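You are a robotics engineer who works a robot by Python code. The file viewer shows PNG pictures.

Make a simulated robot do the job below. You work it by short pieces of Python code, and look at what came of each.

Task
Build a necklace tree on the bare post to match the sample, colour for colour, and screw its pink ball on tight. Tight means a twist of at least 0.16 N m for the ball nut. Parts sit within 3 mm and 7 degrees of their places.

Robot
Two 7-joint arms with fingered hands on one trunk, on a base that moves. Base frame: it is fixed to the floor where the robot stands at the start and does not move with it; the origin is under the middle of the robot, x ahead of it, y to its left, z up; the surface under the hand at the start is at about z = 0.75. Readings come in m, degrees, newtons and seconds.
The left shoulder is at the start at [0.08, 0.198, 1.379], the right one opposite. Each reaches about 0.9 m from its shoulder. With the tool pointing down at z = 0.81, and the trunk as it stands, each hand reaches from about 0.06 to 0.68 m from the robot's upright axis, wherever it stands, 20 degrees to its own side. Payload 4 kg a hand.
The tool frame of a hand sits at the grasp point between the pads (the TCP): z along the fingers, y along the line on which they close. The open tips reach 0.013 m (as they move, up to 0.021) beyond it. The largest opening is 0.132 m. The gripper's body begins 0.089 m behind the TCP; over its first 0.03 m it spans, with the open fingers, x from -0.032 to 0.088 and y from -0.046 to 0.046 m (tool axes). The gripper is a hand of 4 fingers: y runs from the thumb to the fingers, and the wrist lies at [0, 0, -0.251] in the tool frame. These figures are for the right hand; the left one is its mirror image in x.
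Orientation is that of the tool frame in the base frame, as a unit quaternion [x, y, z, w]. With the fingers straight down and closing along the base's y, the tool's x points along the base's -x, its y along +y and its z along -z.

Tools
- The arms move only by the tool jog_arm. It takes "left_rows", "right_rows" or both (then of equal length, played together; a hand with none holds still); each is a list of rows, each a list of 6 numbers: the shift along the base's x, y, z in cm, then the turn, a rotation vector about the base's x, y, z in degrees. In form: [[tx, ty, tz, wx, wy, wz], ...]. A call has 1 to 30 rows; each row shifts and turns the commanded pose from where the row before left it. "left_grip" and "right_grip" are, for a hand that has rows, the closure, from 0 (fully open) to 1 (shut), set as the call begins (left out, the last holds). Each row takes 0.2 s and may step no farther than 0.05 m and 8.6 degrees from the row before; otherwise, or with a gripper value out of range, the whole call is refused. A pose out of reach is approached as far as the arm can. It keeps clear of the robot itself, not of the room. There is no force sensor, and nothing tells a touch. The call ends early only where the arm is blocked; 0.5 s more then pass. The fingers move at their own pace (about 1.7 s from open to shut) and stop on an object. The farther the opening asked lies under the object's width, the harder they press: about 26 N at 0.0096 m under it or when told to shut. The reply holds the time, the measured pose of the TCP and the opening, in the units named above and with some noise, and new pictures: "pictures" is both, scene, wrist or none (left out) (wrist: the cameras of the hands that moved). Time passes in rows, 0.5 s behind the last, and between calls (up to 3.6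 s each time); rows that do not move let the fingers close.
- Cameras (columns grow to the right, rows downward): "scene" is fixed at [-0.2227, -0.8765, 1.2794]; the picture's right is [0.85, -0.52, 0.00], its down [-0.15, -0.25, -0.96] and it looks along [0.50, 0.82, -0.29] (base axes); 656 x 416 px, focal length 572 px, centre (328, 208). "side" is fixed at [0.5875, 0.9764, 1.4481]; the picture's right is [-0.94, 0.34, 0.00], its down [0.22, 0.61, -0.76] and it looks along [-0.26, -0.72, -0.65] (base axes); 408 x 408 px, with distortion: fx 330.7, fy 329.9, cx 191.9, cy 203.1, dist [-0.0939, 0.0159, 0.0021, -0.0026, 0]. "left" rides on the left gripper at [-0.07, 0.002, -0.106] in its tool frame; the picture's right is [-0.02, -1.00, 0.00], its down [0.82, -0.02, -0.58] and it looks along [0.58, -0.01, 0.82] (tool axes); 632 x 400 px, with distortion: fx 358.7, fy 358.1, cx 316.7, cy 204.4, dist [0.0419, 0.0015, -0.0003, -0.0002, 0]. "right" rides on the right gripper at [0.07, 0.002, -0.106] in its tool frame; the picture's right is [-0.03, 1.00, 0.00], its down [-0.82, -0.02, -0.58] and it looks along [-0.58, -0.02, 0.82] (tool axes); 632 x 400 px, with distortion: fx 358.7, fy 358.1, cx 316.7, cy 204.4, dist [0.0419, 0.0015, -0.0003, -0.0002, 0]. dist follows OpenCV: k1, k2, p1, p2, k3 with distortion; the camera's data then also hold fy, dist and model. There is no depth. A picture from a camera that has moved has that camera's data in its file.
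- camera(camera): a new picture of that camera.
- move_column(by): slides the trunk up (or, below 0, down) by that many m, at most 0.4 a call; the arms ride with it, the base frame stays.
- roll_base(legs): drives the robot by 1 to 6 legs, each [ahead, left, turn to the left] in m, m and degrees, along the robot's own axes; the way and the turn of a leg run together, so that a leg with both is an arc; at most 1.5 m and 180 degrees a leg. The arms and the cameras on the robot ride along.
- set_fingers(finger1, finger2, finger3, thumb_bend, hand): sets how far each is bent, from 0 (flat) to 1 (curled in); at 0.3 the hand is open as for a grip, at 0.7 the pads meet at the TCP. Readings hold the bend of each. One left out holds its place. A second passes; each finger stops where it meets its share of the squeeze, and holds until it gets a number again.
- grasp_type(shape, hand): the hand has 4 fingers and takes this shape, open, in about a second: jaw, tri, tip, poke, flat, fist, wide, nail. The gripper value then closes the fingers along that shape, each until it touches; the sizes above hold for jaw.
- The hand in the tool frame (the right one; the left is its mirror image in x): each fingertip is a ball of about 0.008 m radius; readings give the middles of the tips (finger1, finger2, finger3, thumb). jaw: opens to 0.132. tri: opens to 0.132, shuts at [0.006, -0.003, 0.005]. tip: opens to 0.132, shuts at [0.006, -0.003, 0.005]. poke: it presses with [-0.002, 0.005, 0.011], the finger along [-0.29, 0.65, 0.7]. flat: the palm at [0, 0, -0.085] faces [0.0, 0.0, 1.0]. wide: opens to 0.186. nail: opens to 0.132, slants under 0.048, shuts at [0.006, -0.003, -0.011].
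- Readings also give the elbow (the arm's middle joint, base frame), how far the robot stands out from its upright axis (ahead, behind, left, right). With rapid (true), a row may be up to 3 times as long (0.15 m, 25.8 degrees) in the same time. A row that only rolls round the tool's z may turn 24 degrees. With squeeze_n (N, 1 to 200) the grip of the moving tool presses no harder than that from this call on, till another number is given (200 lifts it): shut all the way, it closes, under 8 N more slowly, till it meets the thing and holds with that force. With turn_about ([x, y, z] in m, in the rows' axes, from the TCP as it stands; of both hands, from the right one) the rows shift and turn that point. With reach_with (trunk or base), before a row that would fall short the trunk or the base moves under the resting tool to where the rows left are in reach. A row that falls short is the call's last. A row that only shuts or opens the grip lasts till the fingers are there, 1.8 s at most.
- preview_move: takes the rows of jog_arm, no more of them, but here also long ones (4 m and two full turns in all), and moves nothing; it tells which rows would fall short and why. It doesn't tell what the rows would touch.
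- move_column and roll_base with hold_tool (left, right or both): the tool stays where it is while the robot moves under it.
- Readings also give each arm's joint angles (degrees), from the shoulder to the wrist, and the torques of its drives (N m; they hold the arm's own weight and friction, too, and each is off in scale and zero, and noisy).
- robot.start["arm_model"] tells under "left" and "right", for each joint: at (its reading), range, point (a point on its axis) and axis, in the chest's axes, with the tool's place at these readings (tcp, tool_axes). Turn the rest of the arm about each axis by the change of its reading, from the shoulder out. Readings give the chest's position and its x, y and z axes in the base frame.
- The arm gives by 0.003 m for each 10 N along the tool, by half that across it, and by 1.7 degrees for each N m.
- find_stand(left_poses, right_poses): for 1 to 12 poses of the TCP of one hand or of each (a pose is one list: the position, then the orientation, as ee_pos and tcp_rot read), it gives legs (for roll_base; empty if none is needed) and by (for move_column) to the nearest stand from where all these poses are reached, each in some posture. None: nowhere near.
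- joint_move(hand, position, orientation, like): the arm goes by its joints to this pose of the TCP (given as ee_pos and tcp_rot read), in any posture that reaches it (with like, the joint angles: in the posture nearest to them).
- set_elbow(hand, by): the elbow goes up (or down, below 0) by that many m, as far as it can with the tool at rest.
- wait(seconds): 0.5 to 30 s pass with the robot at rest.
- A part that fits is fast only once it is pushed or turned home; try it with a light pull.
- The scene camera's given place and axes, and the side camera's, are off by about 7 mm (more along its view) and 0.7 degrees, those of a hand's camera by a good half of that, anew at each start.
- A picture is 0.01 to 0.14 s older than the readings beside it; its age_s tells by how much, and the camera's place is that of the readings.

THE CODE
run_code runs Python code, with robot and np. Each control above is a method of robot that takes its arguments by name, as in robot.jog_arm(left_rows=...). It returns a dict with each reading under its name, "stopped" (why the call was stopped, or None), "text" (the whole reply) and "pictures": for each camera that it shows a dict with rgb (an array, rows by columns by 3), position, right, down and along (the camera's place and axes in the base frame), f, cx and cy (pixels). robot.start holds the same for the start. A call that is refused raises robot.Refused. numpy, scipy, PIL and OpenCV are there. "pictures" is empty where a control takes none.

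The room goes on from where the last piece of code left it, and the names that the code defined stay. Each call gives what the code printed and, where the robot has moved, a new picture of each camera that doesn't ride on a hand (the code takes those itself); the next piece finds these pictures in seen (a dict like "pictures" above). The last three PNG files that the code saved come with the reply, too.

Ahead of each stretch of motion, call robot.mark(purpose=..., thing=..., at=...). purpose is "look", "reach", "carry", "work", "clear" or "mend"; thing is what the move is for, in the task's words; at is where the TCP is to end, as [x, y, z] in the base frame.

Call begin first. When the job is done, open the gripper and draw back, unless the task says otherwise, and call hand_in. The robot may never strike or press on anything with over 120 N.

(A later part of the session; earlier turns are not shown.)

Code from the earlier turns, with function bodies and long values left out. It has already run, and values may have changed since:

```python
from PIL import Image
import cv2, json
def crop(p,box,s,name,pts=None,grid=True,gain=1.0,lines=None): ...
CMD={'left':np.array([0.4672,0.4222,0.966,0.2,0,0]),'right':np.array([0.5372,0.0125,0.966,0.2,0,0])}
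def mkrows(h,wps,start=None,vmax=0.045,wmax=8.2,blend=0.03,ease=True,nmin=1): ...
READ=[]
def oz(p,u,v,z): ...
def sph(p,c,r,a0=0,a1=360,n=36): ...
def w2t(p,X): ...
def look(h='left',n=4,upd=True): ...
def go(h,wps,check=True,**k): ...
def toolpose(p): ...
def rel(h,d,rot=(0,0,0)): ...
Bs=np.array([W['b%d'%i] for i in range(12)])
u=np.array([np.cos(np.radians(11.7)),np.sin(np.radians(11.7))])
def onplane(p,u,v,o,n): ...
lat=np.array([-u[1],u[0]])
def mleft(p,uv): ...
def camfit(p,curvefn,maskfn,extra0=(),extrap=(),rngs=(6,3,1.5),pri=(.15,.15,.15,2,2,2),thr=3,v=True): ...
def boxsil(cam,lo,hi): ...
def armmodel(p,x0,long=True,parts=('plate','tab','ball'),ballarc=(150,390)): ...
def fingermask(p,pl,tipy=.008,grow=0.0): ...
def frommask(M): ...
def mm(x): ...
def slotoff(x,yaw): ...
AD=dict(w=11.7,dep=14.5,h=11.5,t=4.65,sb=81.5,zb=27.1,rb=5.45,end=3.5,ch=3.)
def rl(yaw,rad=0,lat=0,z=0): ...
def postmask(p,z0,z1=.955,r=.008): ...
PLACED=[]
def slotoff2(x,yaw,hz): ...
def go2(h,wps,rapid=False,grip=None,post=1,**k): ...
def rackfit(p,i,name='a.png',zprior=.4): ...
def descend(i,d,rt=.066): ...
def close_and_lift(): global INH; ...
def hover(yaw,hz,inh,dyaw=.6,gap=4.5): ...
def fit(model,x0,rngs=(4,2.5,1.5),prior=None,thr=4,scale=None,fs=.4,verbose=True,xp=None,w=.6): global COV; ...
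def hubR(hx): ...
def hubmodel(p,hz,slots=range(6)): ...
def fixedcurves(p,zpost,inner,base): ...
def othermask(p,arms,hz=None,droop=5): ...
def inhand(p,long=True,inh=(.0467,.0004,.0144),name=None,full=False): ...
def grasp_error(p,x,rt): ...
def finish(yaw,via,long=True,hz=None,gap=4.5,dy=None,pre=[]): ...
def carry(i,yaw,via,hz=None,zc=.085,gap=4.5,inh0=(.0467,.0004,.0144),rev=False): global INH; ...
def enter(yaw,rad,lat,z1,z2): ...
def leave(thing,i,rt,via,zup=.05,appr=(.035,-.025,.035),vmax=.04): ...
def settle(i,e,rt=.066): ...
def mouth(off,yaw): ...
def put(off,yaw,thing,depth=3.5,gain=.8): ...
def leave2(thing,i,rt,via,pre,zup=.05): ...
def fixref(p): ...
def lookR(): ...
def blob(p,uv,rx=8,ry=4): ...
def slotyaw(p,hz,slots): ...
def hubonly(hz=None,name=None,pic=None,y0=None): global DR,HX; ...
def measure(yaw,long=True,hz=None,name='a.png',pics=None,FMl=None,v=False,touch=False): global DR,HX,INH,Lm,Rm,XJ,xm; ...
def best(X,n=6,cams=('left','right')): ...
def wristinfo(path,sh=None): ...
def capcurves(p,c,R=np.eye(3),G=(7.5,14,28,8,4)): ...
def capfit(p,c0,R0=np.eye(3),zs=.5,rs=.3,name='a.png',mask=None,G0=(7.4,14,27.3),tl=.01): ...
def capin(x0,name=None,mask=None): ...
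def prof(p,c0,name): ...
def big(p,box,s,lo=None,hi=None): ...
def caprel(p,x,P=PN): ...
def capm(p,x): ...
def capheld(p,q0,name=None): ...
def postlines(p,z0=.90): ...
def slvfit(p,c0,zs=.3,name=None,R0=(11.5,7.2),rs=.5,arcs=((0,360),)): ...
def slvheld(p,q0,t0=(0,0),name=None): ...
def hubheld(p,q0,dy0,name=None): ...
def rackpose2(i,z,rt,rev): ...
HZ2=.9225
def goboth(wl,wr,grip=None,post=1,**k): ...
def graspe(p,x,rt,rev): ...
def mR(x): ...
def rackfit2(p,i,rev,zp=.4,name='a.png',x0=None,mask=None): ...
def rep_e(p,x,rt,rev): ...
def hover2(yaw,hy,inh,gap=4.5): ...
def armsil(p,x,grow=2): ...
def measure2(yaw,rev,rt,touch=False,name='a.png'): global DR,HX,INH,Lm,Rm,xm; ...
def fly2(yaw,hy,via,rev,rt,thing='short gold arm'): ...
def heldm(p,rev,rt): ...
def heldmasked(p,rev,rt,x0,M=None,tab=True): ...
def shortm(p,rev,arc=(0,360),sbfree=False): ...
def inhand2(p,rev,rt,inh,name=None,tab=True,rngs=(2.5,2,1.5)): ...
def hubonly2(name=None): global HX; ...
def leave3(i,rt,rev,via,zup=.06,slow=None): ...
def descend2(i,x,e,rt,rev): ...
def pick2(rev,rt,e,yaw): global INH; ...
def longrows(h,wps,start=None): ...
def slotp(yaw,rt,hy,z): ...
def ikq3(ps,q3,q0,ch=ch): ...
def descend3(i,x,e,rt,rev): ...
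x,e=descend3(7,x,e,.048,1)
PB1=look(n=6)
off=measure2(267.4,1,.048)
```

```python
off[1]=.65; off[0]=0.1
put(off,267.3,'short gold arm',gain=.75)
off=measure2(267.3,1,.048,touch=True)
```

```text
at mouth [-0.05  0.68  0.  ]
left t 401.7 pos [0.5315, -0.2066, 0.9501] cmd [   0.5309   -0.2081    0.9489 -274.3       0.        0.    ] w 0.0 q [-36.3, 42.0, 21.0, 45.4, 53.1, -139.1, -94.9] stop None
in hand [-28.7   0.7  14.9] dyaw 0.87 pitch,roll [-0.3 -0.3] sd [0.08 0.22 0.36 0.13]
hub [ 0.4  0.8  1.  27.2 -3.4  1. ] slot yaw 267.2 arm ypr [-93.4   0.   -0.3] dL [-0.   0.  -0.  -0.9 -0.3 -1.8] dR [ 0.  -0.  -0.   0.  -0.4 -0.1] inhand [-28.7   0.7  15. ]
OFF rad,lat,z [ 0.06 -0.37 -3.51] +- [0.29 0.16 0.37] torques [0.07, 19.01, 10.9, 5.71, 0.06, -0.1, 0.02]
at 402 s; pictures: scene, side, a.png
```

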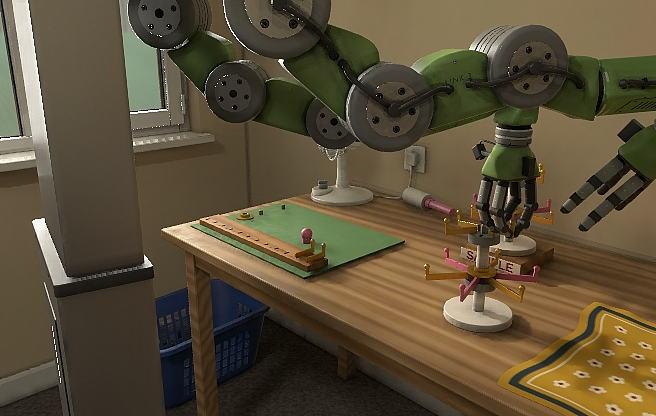

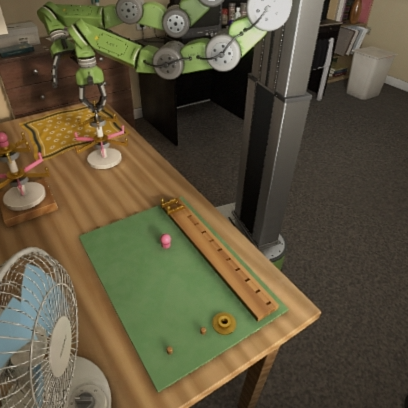

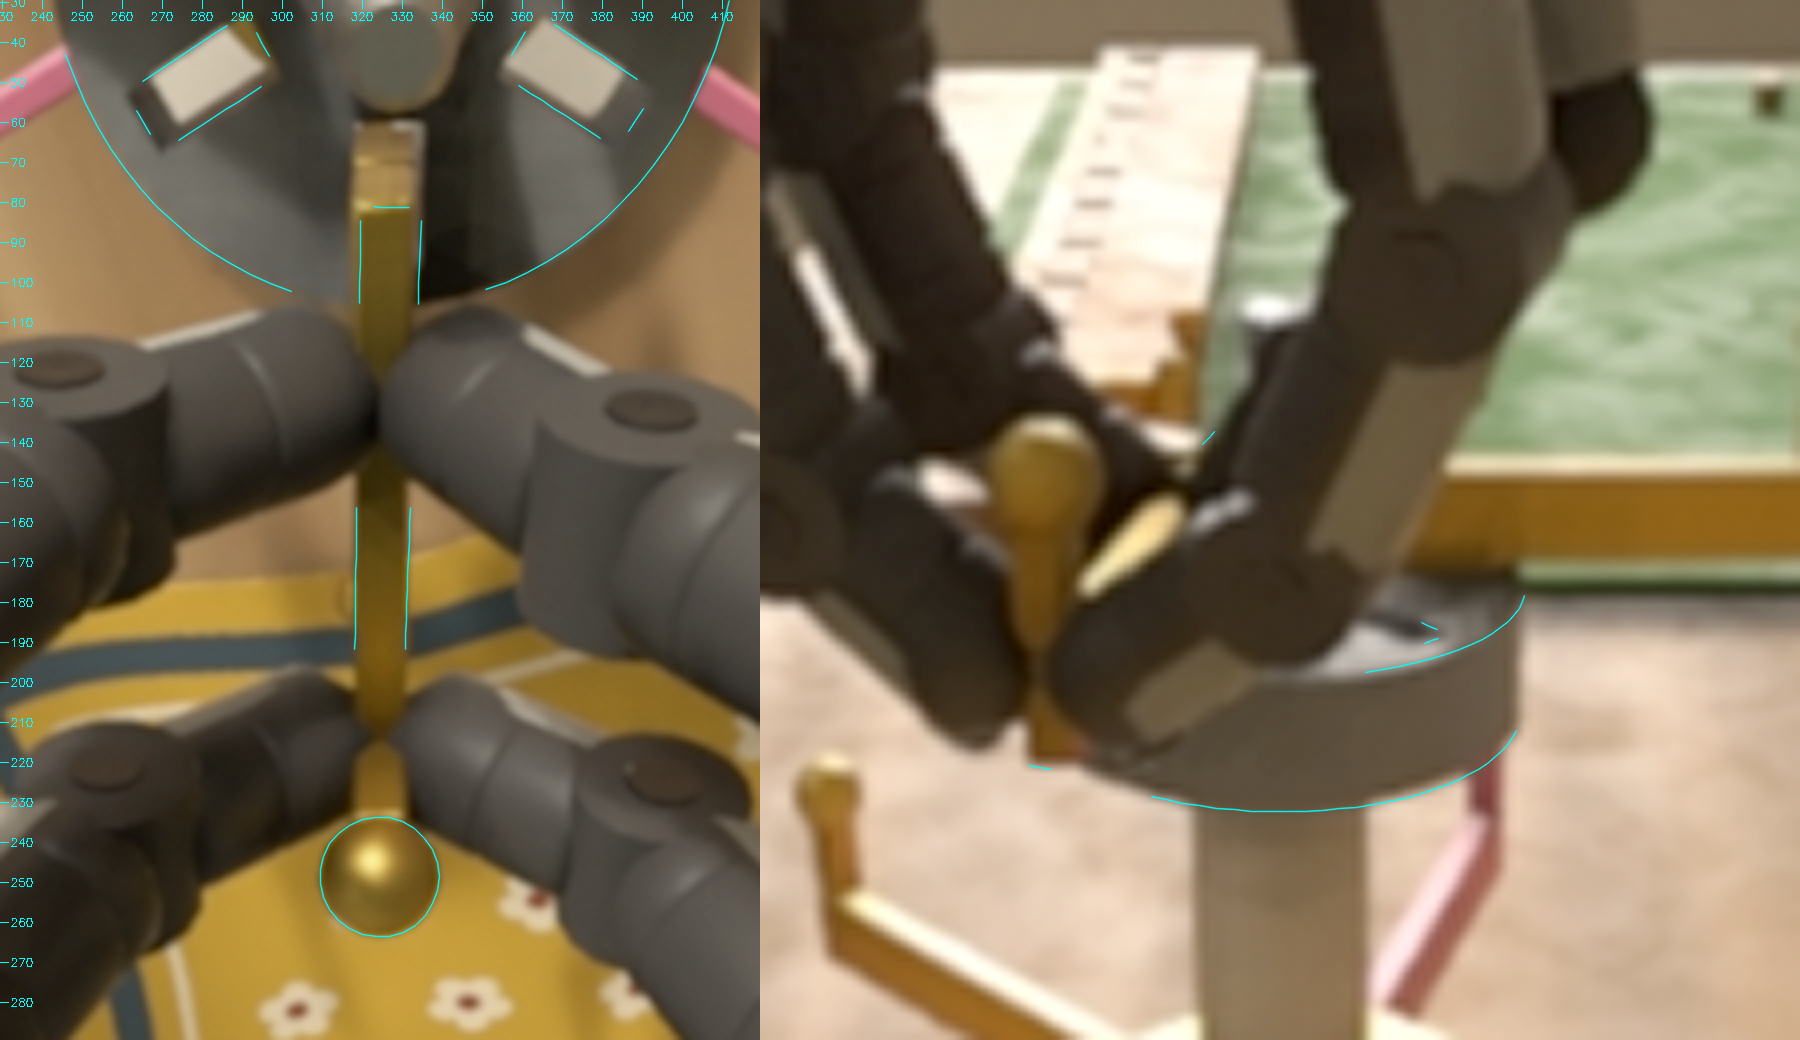

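```python
go('left',[rel('left',rl(267.3,0,.1,-11.8))],vmax=.004,post=1)
off=measure2(267.3,1,.048,touch=True)
```

```text
left t 402.8 pos [0.5319, -0.207, 0.9377] cmd [   0.531    -0.2081    0.9371 -274.3       0.        0.    ] w 0.0 q [-36.2, 42.1, 19.3, 45.8, 51.3, -136.6, -96.7] stop None
in hand [-28.5   1.2  15. ] dyaw 1.85 pitch,roll [-0.1  0.6] sd [0.07 0.21 0.36 0.14]
hub [ 0.4  0.6  1.  27.3 -2.6 -0.1] slot yaw 267.3 arm ypr [-92.5   0.3   0.6] dL [ 0.1 -0.  -0.   0.2 -0.7 -2.8] dR [-0.  -0.  -0.  -0.   0.1 -0.1] inhand [-28.3   1.1  15.5]
OFF rad,lat,z [ -0.42  -0.39 -14.23] +- [0.42 0.21 0.54] torques [0.41, 18.88, 10.39, 5.56, -0.12, -0.05, -0.05]
at 403 s; pictures: scene, side, a.png
```

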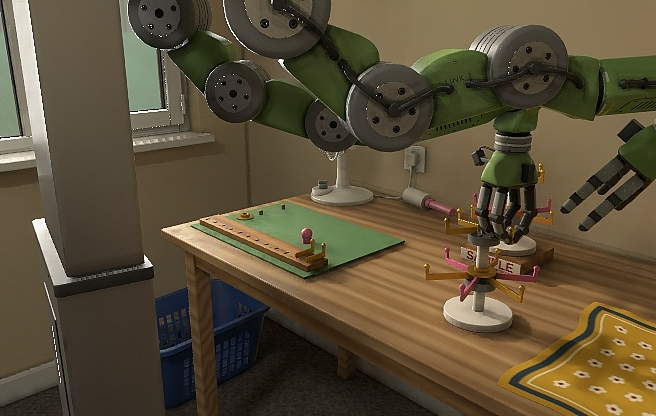

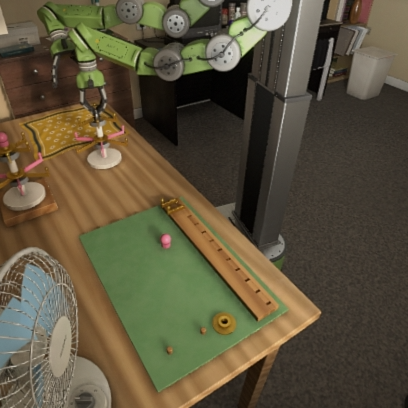

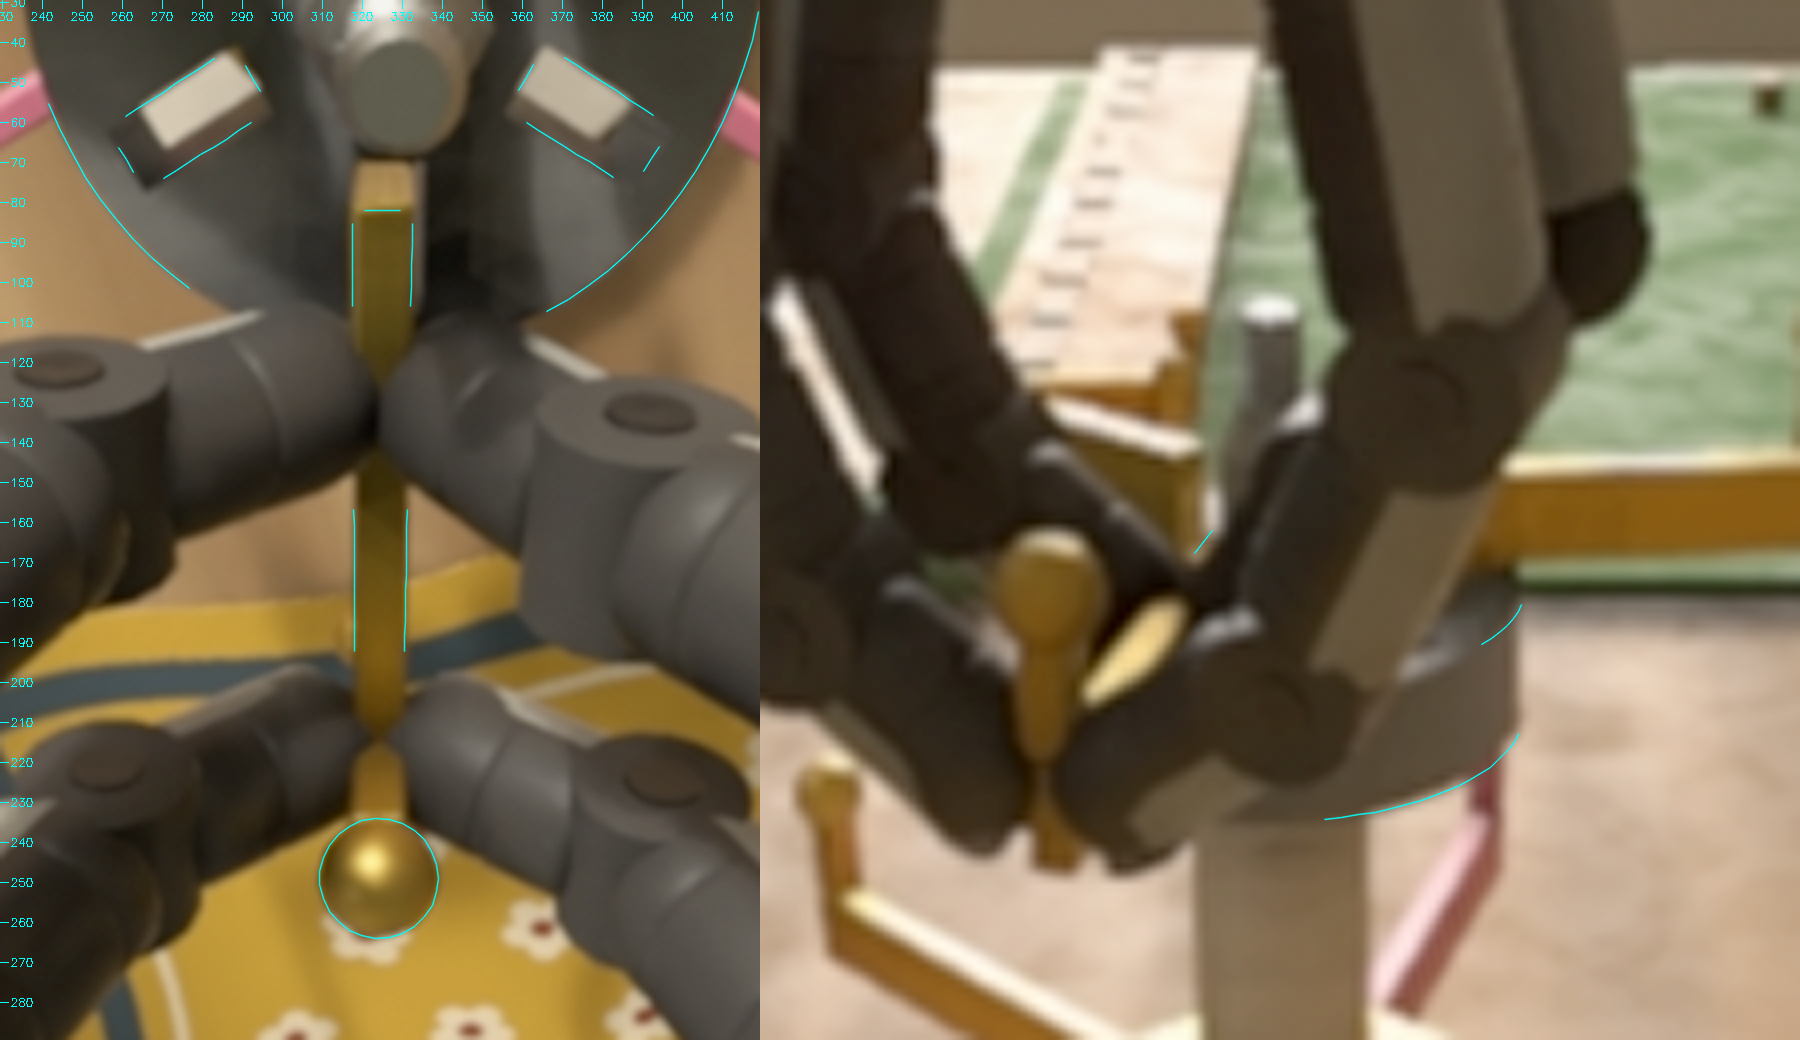

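```python
PLACED.append((267.3,HZ2,False))
via=[[.50,-.07,1.0,-246,0,0],[.495,.10,.89,-198,0,0],[.44,.185,.835,-174,0,0]]
rows,path=mkrows('left',[CMD['left']+[0,0,.06,0,0,0]]+via+[rackpose2(11,.826,.048,1)],vmax=.042,blend=.05); print(len(rows),wristinfo(path)[::2].tolist())
x,e=leave3(11,.048,1,via)
```

```text
16 [[0.578, -35.979, 0.12, 0.591], [0.569, -35.156, 0.063, 0.573], [0.512, -29.114, 0.059, 0.516], [0.473, -22.386, 0.073, 0.478], [0.451, -15.695, 0.109, 0.464], [0.438, -8.556, 0.146, 0.461], [0.416, -1.11, 0.183, 0.454], [0.38, 7.365, 0.219, 0.439], [0.333, 13.456, 0.232, 0.406]]
grip 0.0184 jaw [[-0.0182, 0.0168, 0.0053], [0.0184, 0.0171, 0.0055], [0.0179, -0.0169, 0.0057], [-0.0178, -0.0179, 0.0046]] None
left t 408.8 pos [0.3887, 0.2103, 0.8268] cmd [   0.3872    0.2092    0.826  -168.3       0.        0.    ] w 0.019 q [12.8, -32.2, 63.6, 72.0, 47.1, -130.0, -44.0] stop None
fit [361.13 203.3  774.61  11.8    0.01   0.02] 
 sd [0.12 0.07 0.24 0.13 0.1  0.1 ] n 81 med 0.53 inl 0.54
grasp err rad,lat,z [  0.83   1.05 -35.6 ] yaw -0.03
hub [-0.1  0.1  0.5 27.5 -0.3  0.3]
at 409 s; pictures: scene, side, a.png, b.png
```

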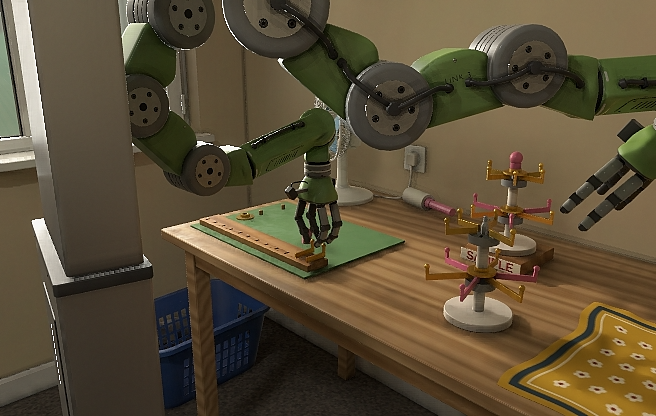

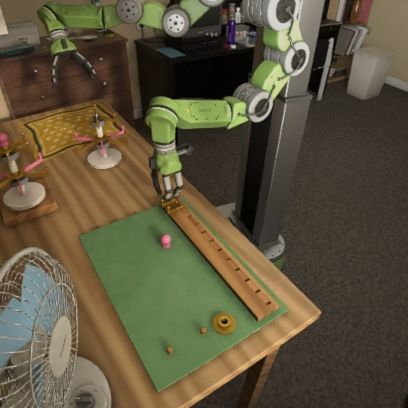

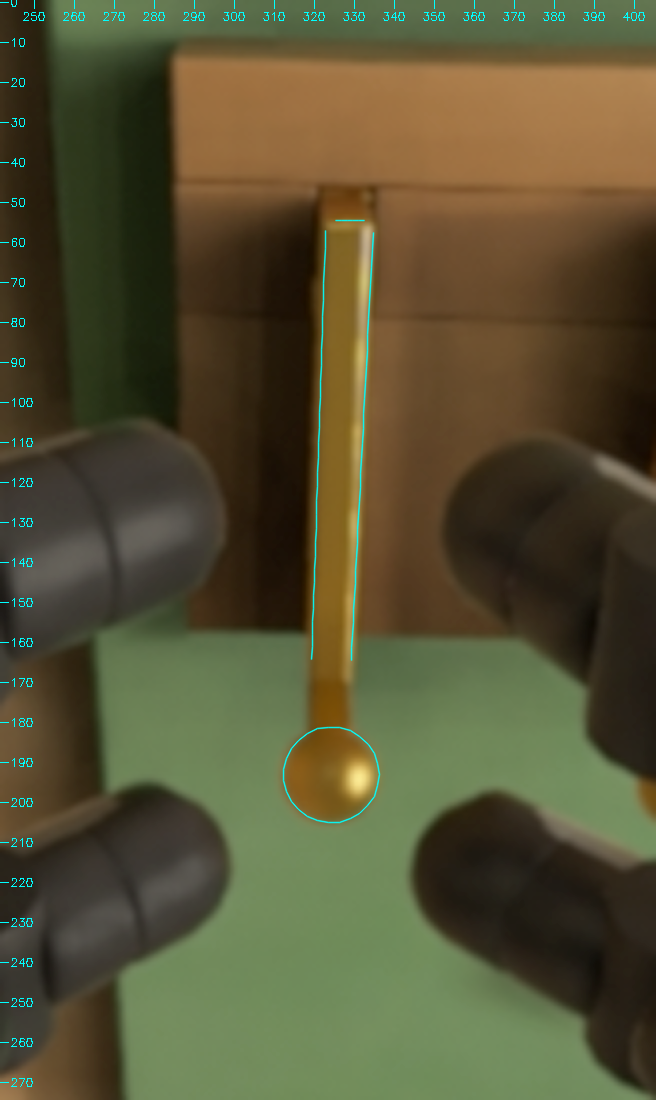

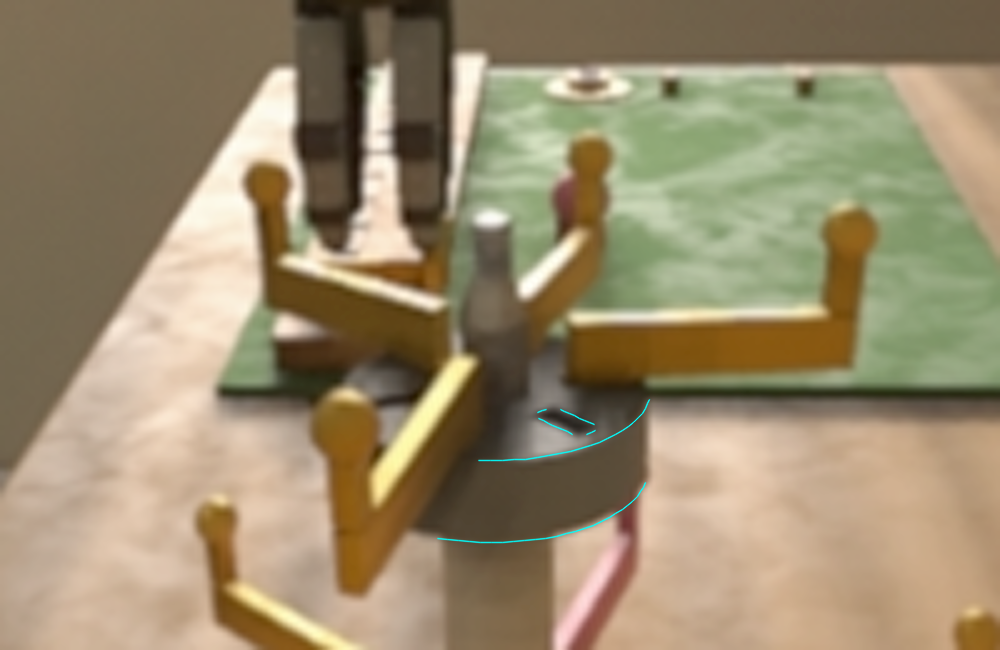

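```python
print(Bs[:,:2].round(4).tolist())
for h,cm,r in READ:
    if h=='left' and cm[2]<.80 and abs(cm[3]+168.3)<1: print(cm.round(4), r.get('left_opening',[k for k in r if 'open' in k or 'width' in k]))
Image.fromarray(cv2.resize(PB1['rgb'][60:340,130:520],None,fx=4,fy=4,interpolation=cv2.INTER_CUBIC)).save('a.png')
p=look(n=4); Image.fromarray(cv2.resize(p['rgb'][20:300,130:520],None,fx=4,fy=4,interpolation=cv2.INTER_CUBIC)).save('b.png')
```

```text
[[0.316, 0.6396], [0.3241, 0.6017], [0.3327, 0.5629], [0.3724, 0.5303], [0.3814, 0.4918], [0.389, 0.453], [0.3977, 0.4145], [0.3746, 0.3693], [0.4141, 0.337], [0.4219, 0.2985], [0.3974, 0.2537], [0.4061, 0.2131]]
[   0.2936    0.5925    0.7905 -168.3       0.        0.    ] ['left_gripper_width', 'right_gripper_width']
[   0.2985    0.6351    0.7922 -168.3       0.        0.    ] ['left_gripper_width', 'right_gripper_width']
[   0.3147    0.5575    0.7909 -168.3       0.        0.    ] ['left_gripper_width', 'right_gripper_width']
[   0.3561    0.3641    0.7888 -168.3       0.        0.    ] ['left_gripper_width', 'right_gripper_width']
at 409 s; pictures: a.png, b.png
```

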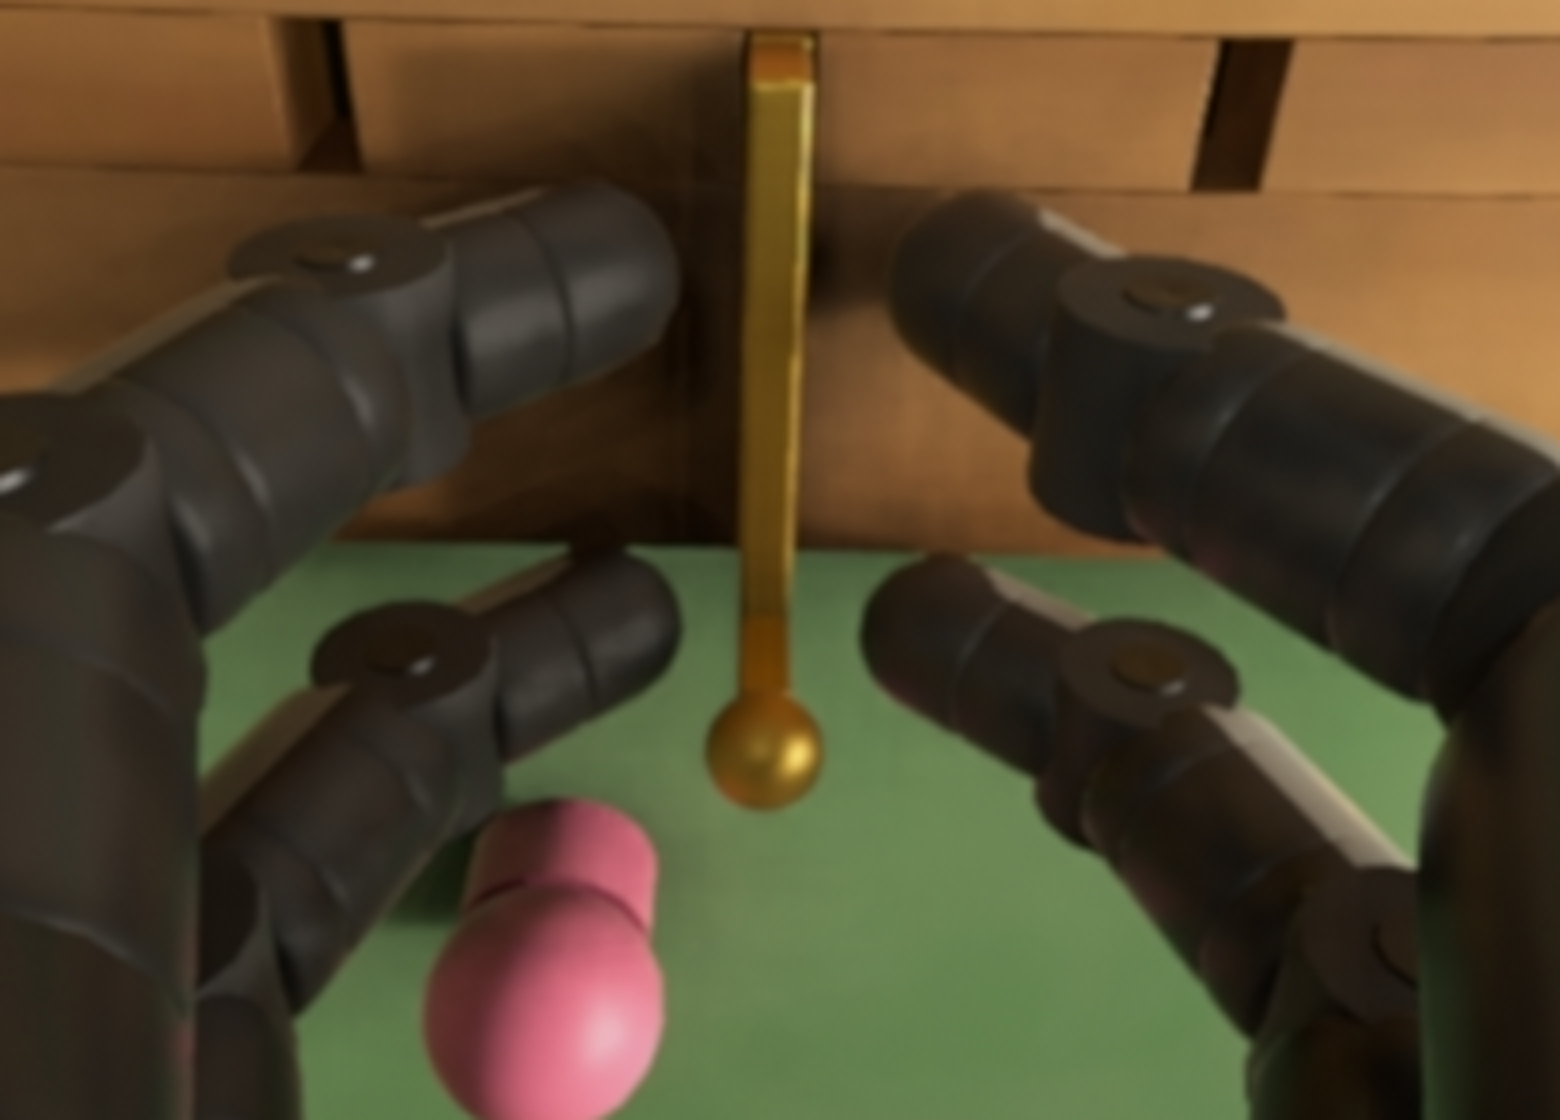

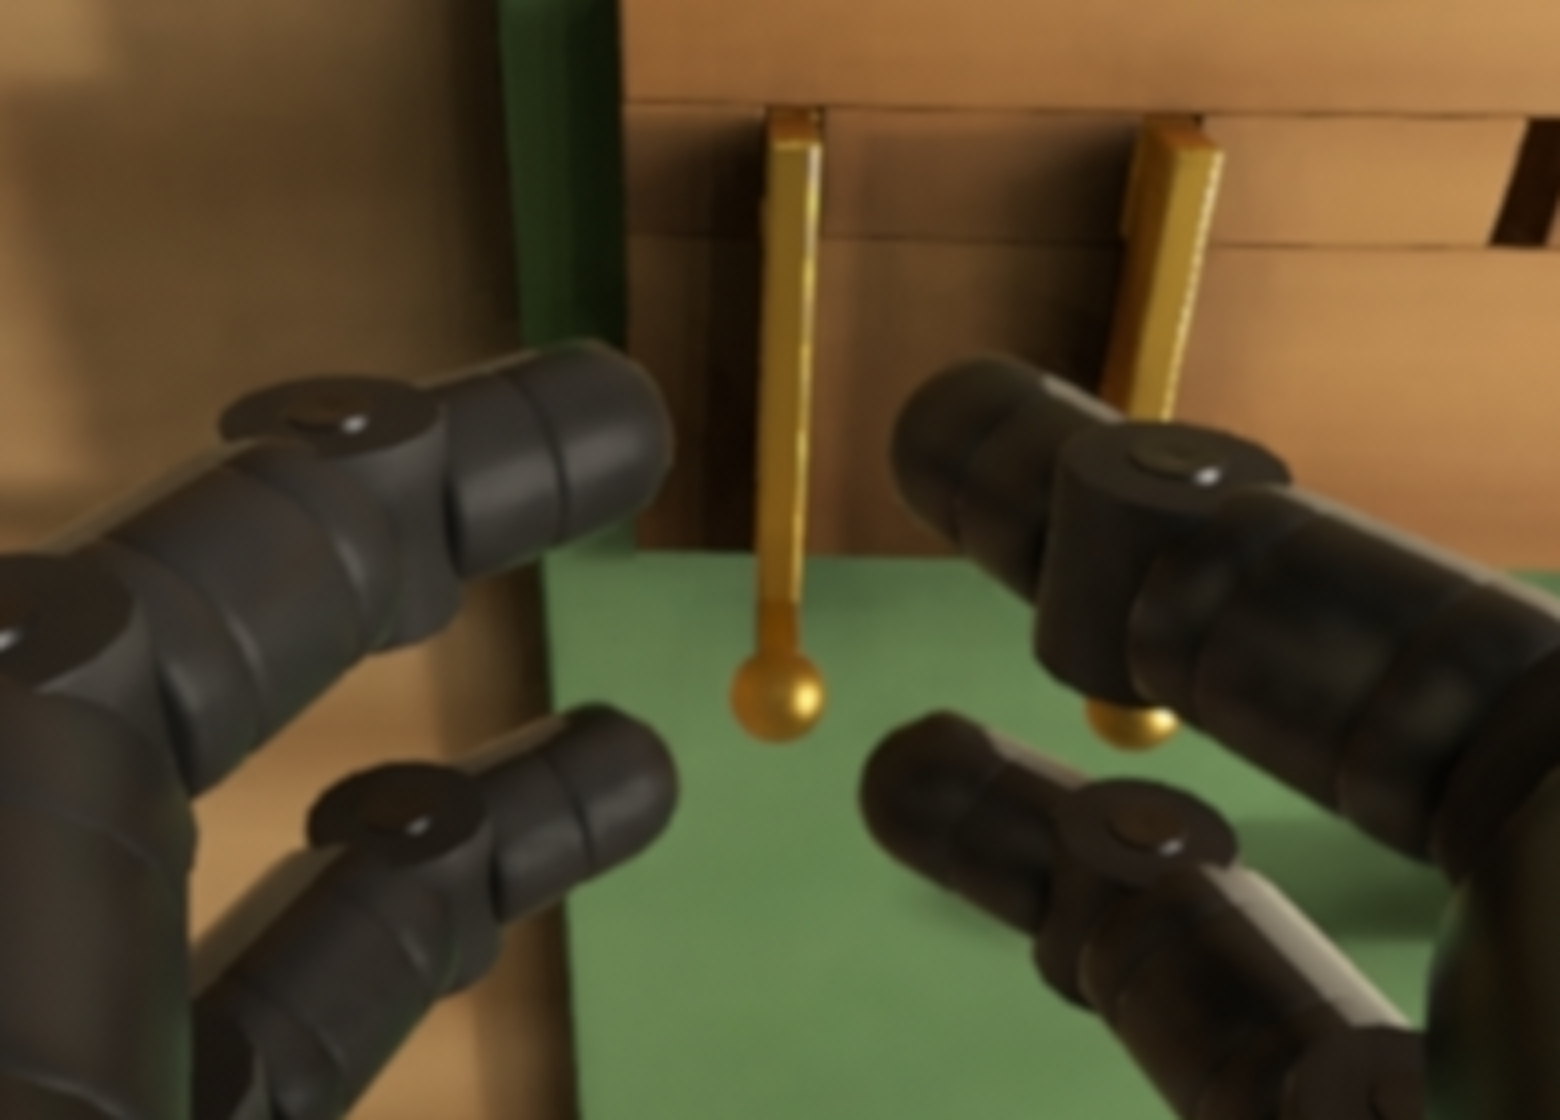

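```python
t,R=toolpose(PB1)
for nm_,(uu_,vv_) in dict(j1=(416.6,226),j1out=(440,232),j1L=(230.5,224),j1Lout=(207.5,226),j2=(487,294)).items():
    X=onplane(PB1,uu_,vv_,t+R@[.009,0,0],R[:,0]); print(nm_,(w2t(PB1,X)*1000).round(1))
b=fit(lambda x:[(p,sph(p,np.r_[x,801.3]/1000,AD['rb']/1000)[:])],Bs[10,:2]*1000,rngs=(6,3),prior=[3,3],fs=1.,verbose=False)
print((w2t(p,np.r_[b,801.3]/1000)*1000).round(1), (w2t(p,np.r_[Bs[10,:2],.8013])*1000).round(1))
X=oz(p,130+1133/4,20+705/4,.8013); print((w2t(p,X)*1000).round(1))
X=oz(p,130+778/4,20+695/4,.8013); print((w2t(p,X)*1000).round(1))
```

```text
j1 [  9.  -31.3 -11.6]
j1out [  9.  -38.5 -14.6]
j1L [  9.   32.1 -12.8]
j1Lout [  9.   39.5 -14.1]
j2 [  9.  -43.9 -40.9]
[ 15.8 -44.4  25.4] [ 17.7 -42.4  25.4]
[ 21.3 -40.3  25.4]
[21.  -0.6 25.4]
at 409 s; pictures: none, as the robot has not moved
```

```python
d1=np.r_[u*(-.6)+lat*.15,-25.8]
r=go('left',[rel('left',[d1[0],d1[1],-9]),rel('left',d1)],vmax=.008,post=1,blend=.01,grip=.912); print(r['left_joint torques'])
p=look(n=5); x0=x.copy(); x0[:2]+=u*1.2; x=rackfit2(p,11,1,zp=.7,x0=x0); e=rep_e(p,x,.046,1)
crop(p,(200,40,520,300),5,'b.png'); print(np.round(p.get('tips',0),4) if 'tips' in p else list(p.keys()))
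```

```text
left t 410.7 pos [0.3869, 0.2105, 0.7992] cmd [   0.3866    0.2092    0.8002 -168.3       0.        0.    ] w 0.0111 q [12.8, -30.4, 58.9, 71.4, 43.5, -124.4, -47.6] stop None
[0.02, 5.75, 8.56, 5.43, -0.05, 0.01, 0.0]
fit [362.25 202.6  773.46  13.49   0.01  -0.01] 
 sd [0.11 0.06 0.19 0.1  0.1  0.1 ] n 87 med 0.17 inl 0.74
grasp err rad,lat,z [ 1.8   0.12 -9.48] yaw 1.57
['position', 'right', 'down', 'along', 'f', 'cx', 'cy', 'fy', 'dist', 'model', 'age_s', 'rgb', 'cam', 'tag', 'rs', 'pos_all', '_R', '_g']
at 411 s; pictures: scene, side, a.png, b.png
```

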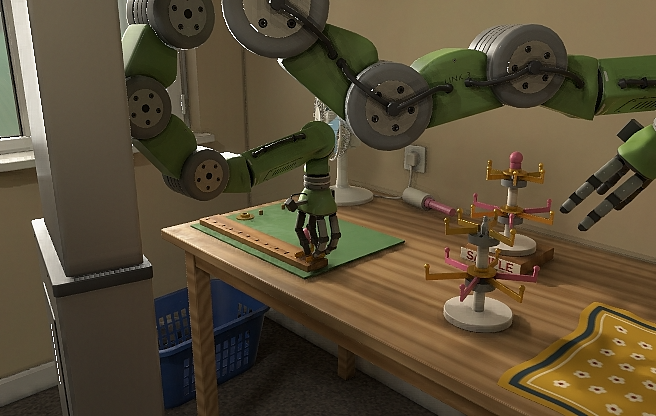

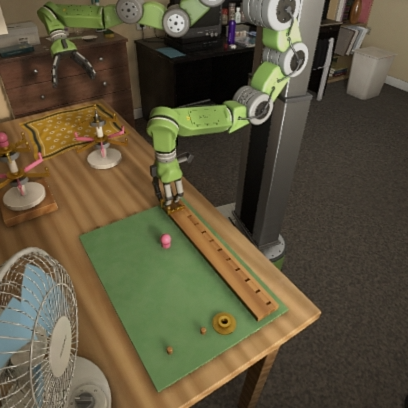

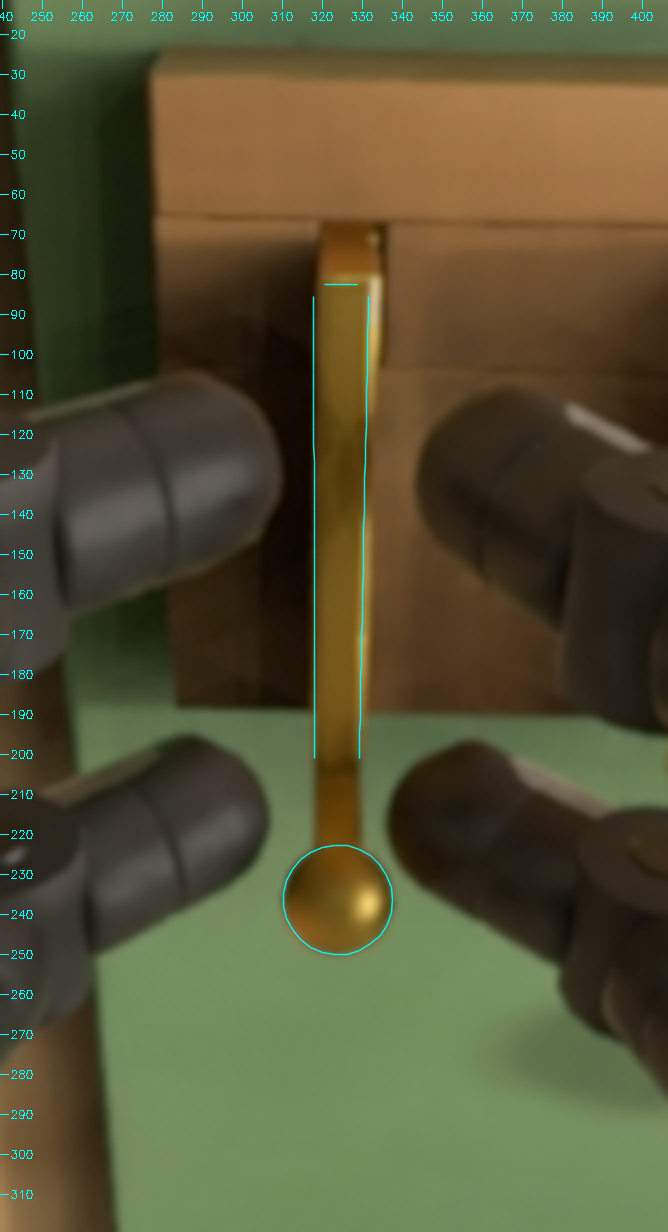

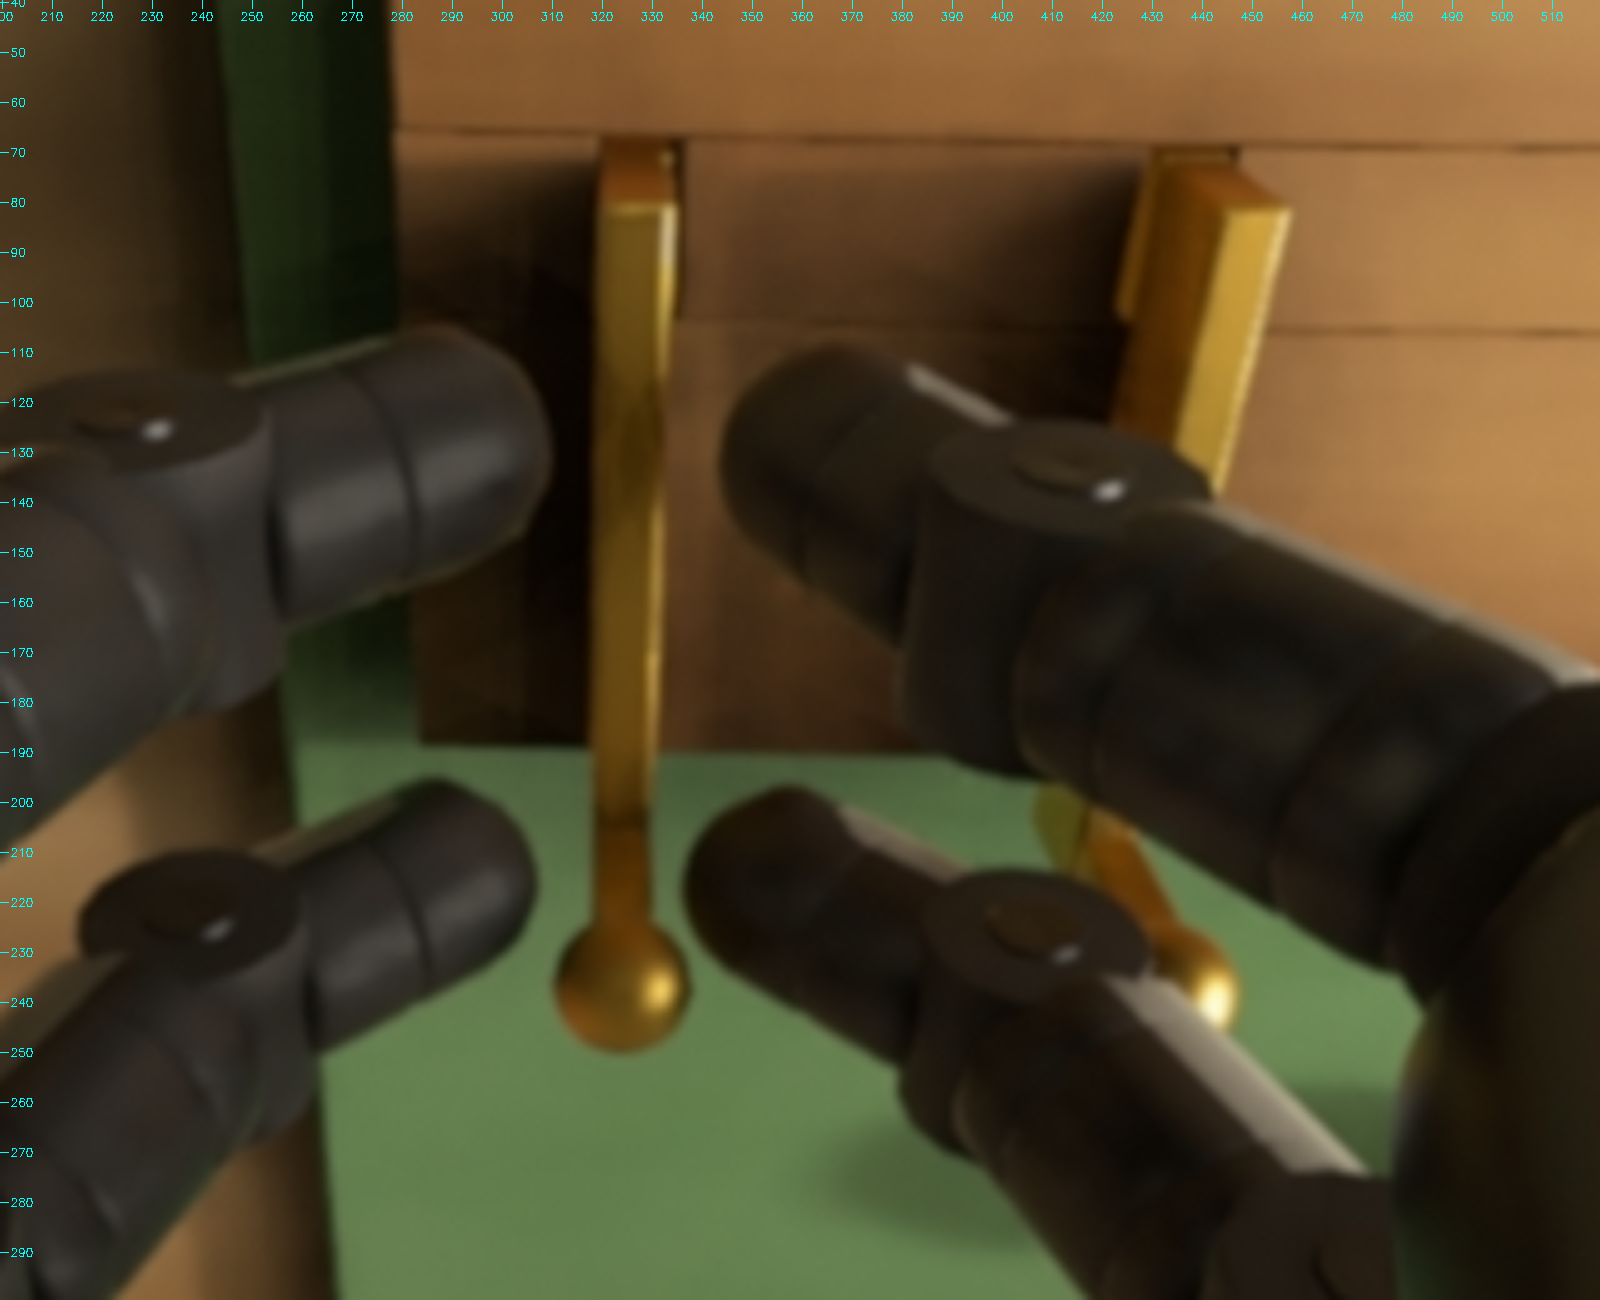

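```python
r=go('left',[rel('left',np.r_[u*.4+lat*.1,-9.3])],vmax=.004,post=1,grip=.945); print(r['left_joint torques'])
p=look(n=5); x0=x.copy(); x0[3]=11.8; x0[:2]+=lat*.6; x=rackfit2(p,11,1,zp=.7,x0=x0); e=rep_e(p,x,.046,1)
_=crop(p,(200,40,520,300),5,'b.png')
```

```text
left t 412.2 pos [0.388, 0.2099, 0.7906] cmd [   0.387     0.2094    0.7909 -168.3       0.        0.    ] w 0.0072 q [12.9, -29.6, 57.5, 70.9, 42.4, -122.6, -48.8] stop None
[0.26, 5.28, 8.52, 5.89, -0.06, -0.02, -0.08]
fit [361.93 204.01 773.48  12.4    0.    -0.06] 
 sd [0.11 0.06 0.18 0.1  0.1  0.1 ] n 82 med 0.28 inl 0.79
grasp err rad,lat,z [ 0.51 -0.49 -0.83] yaw 0.5
at 412 s; pictures: scene, side, a.png, b.png
```

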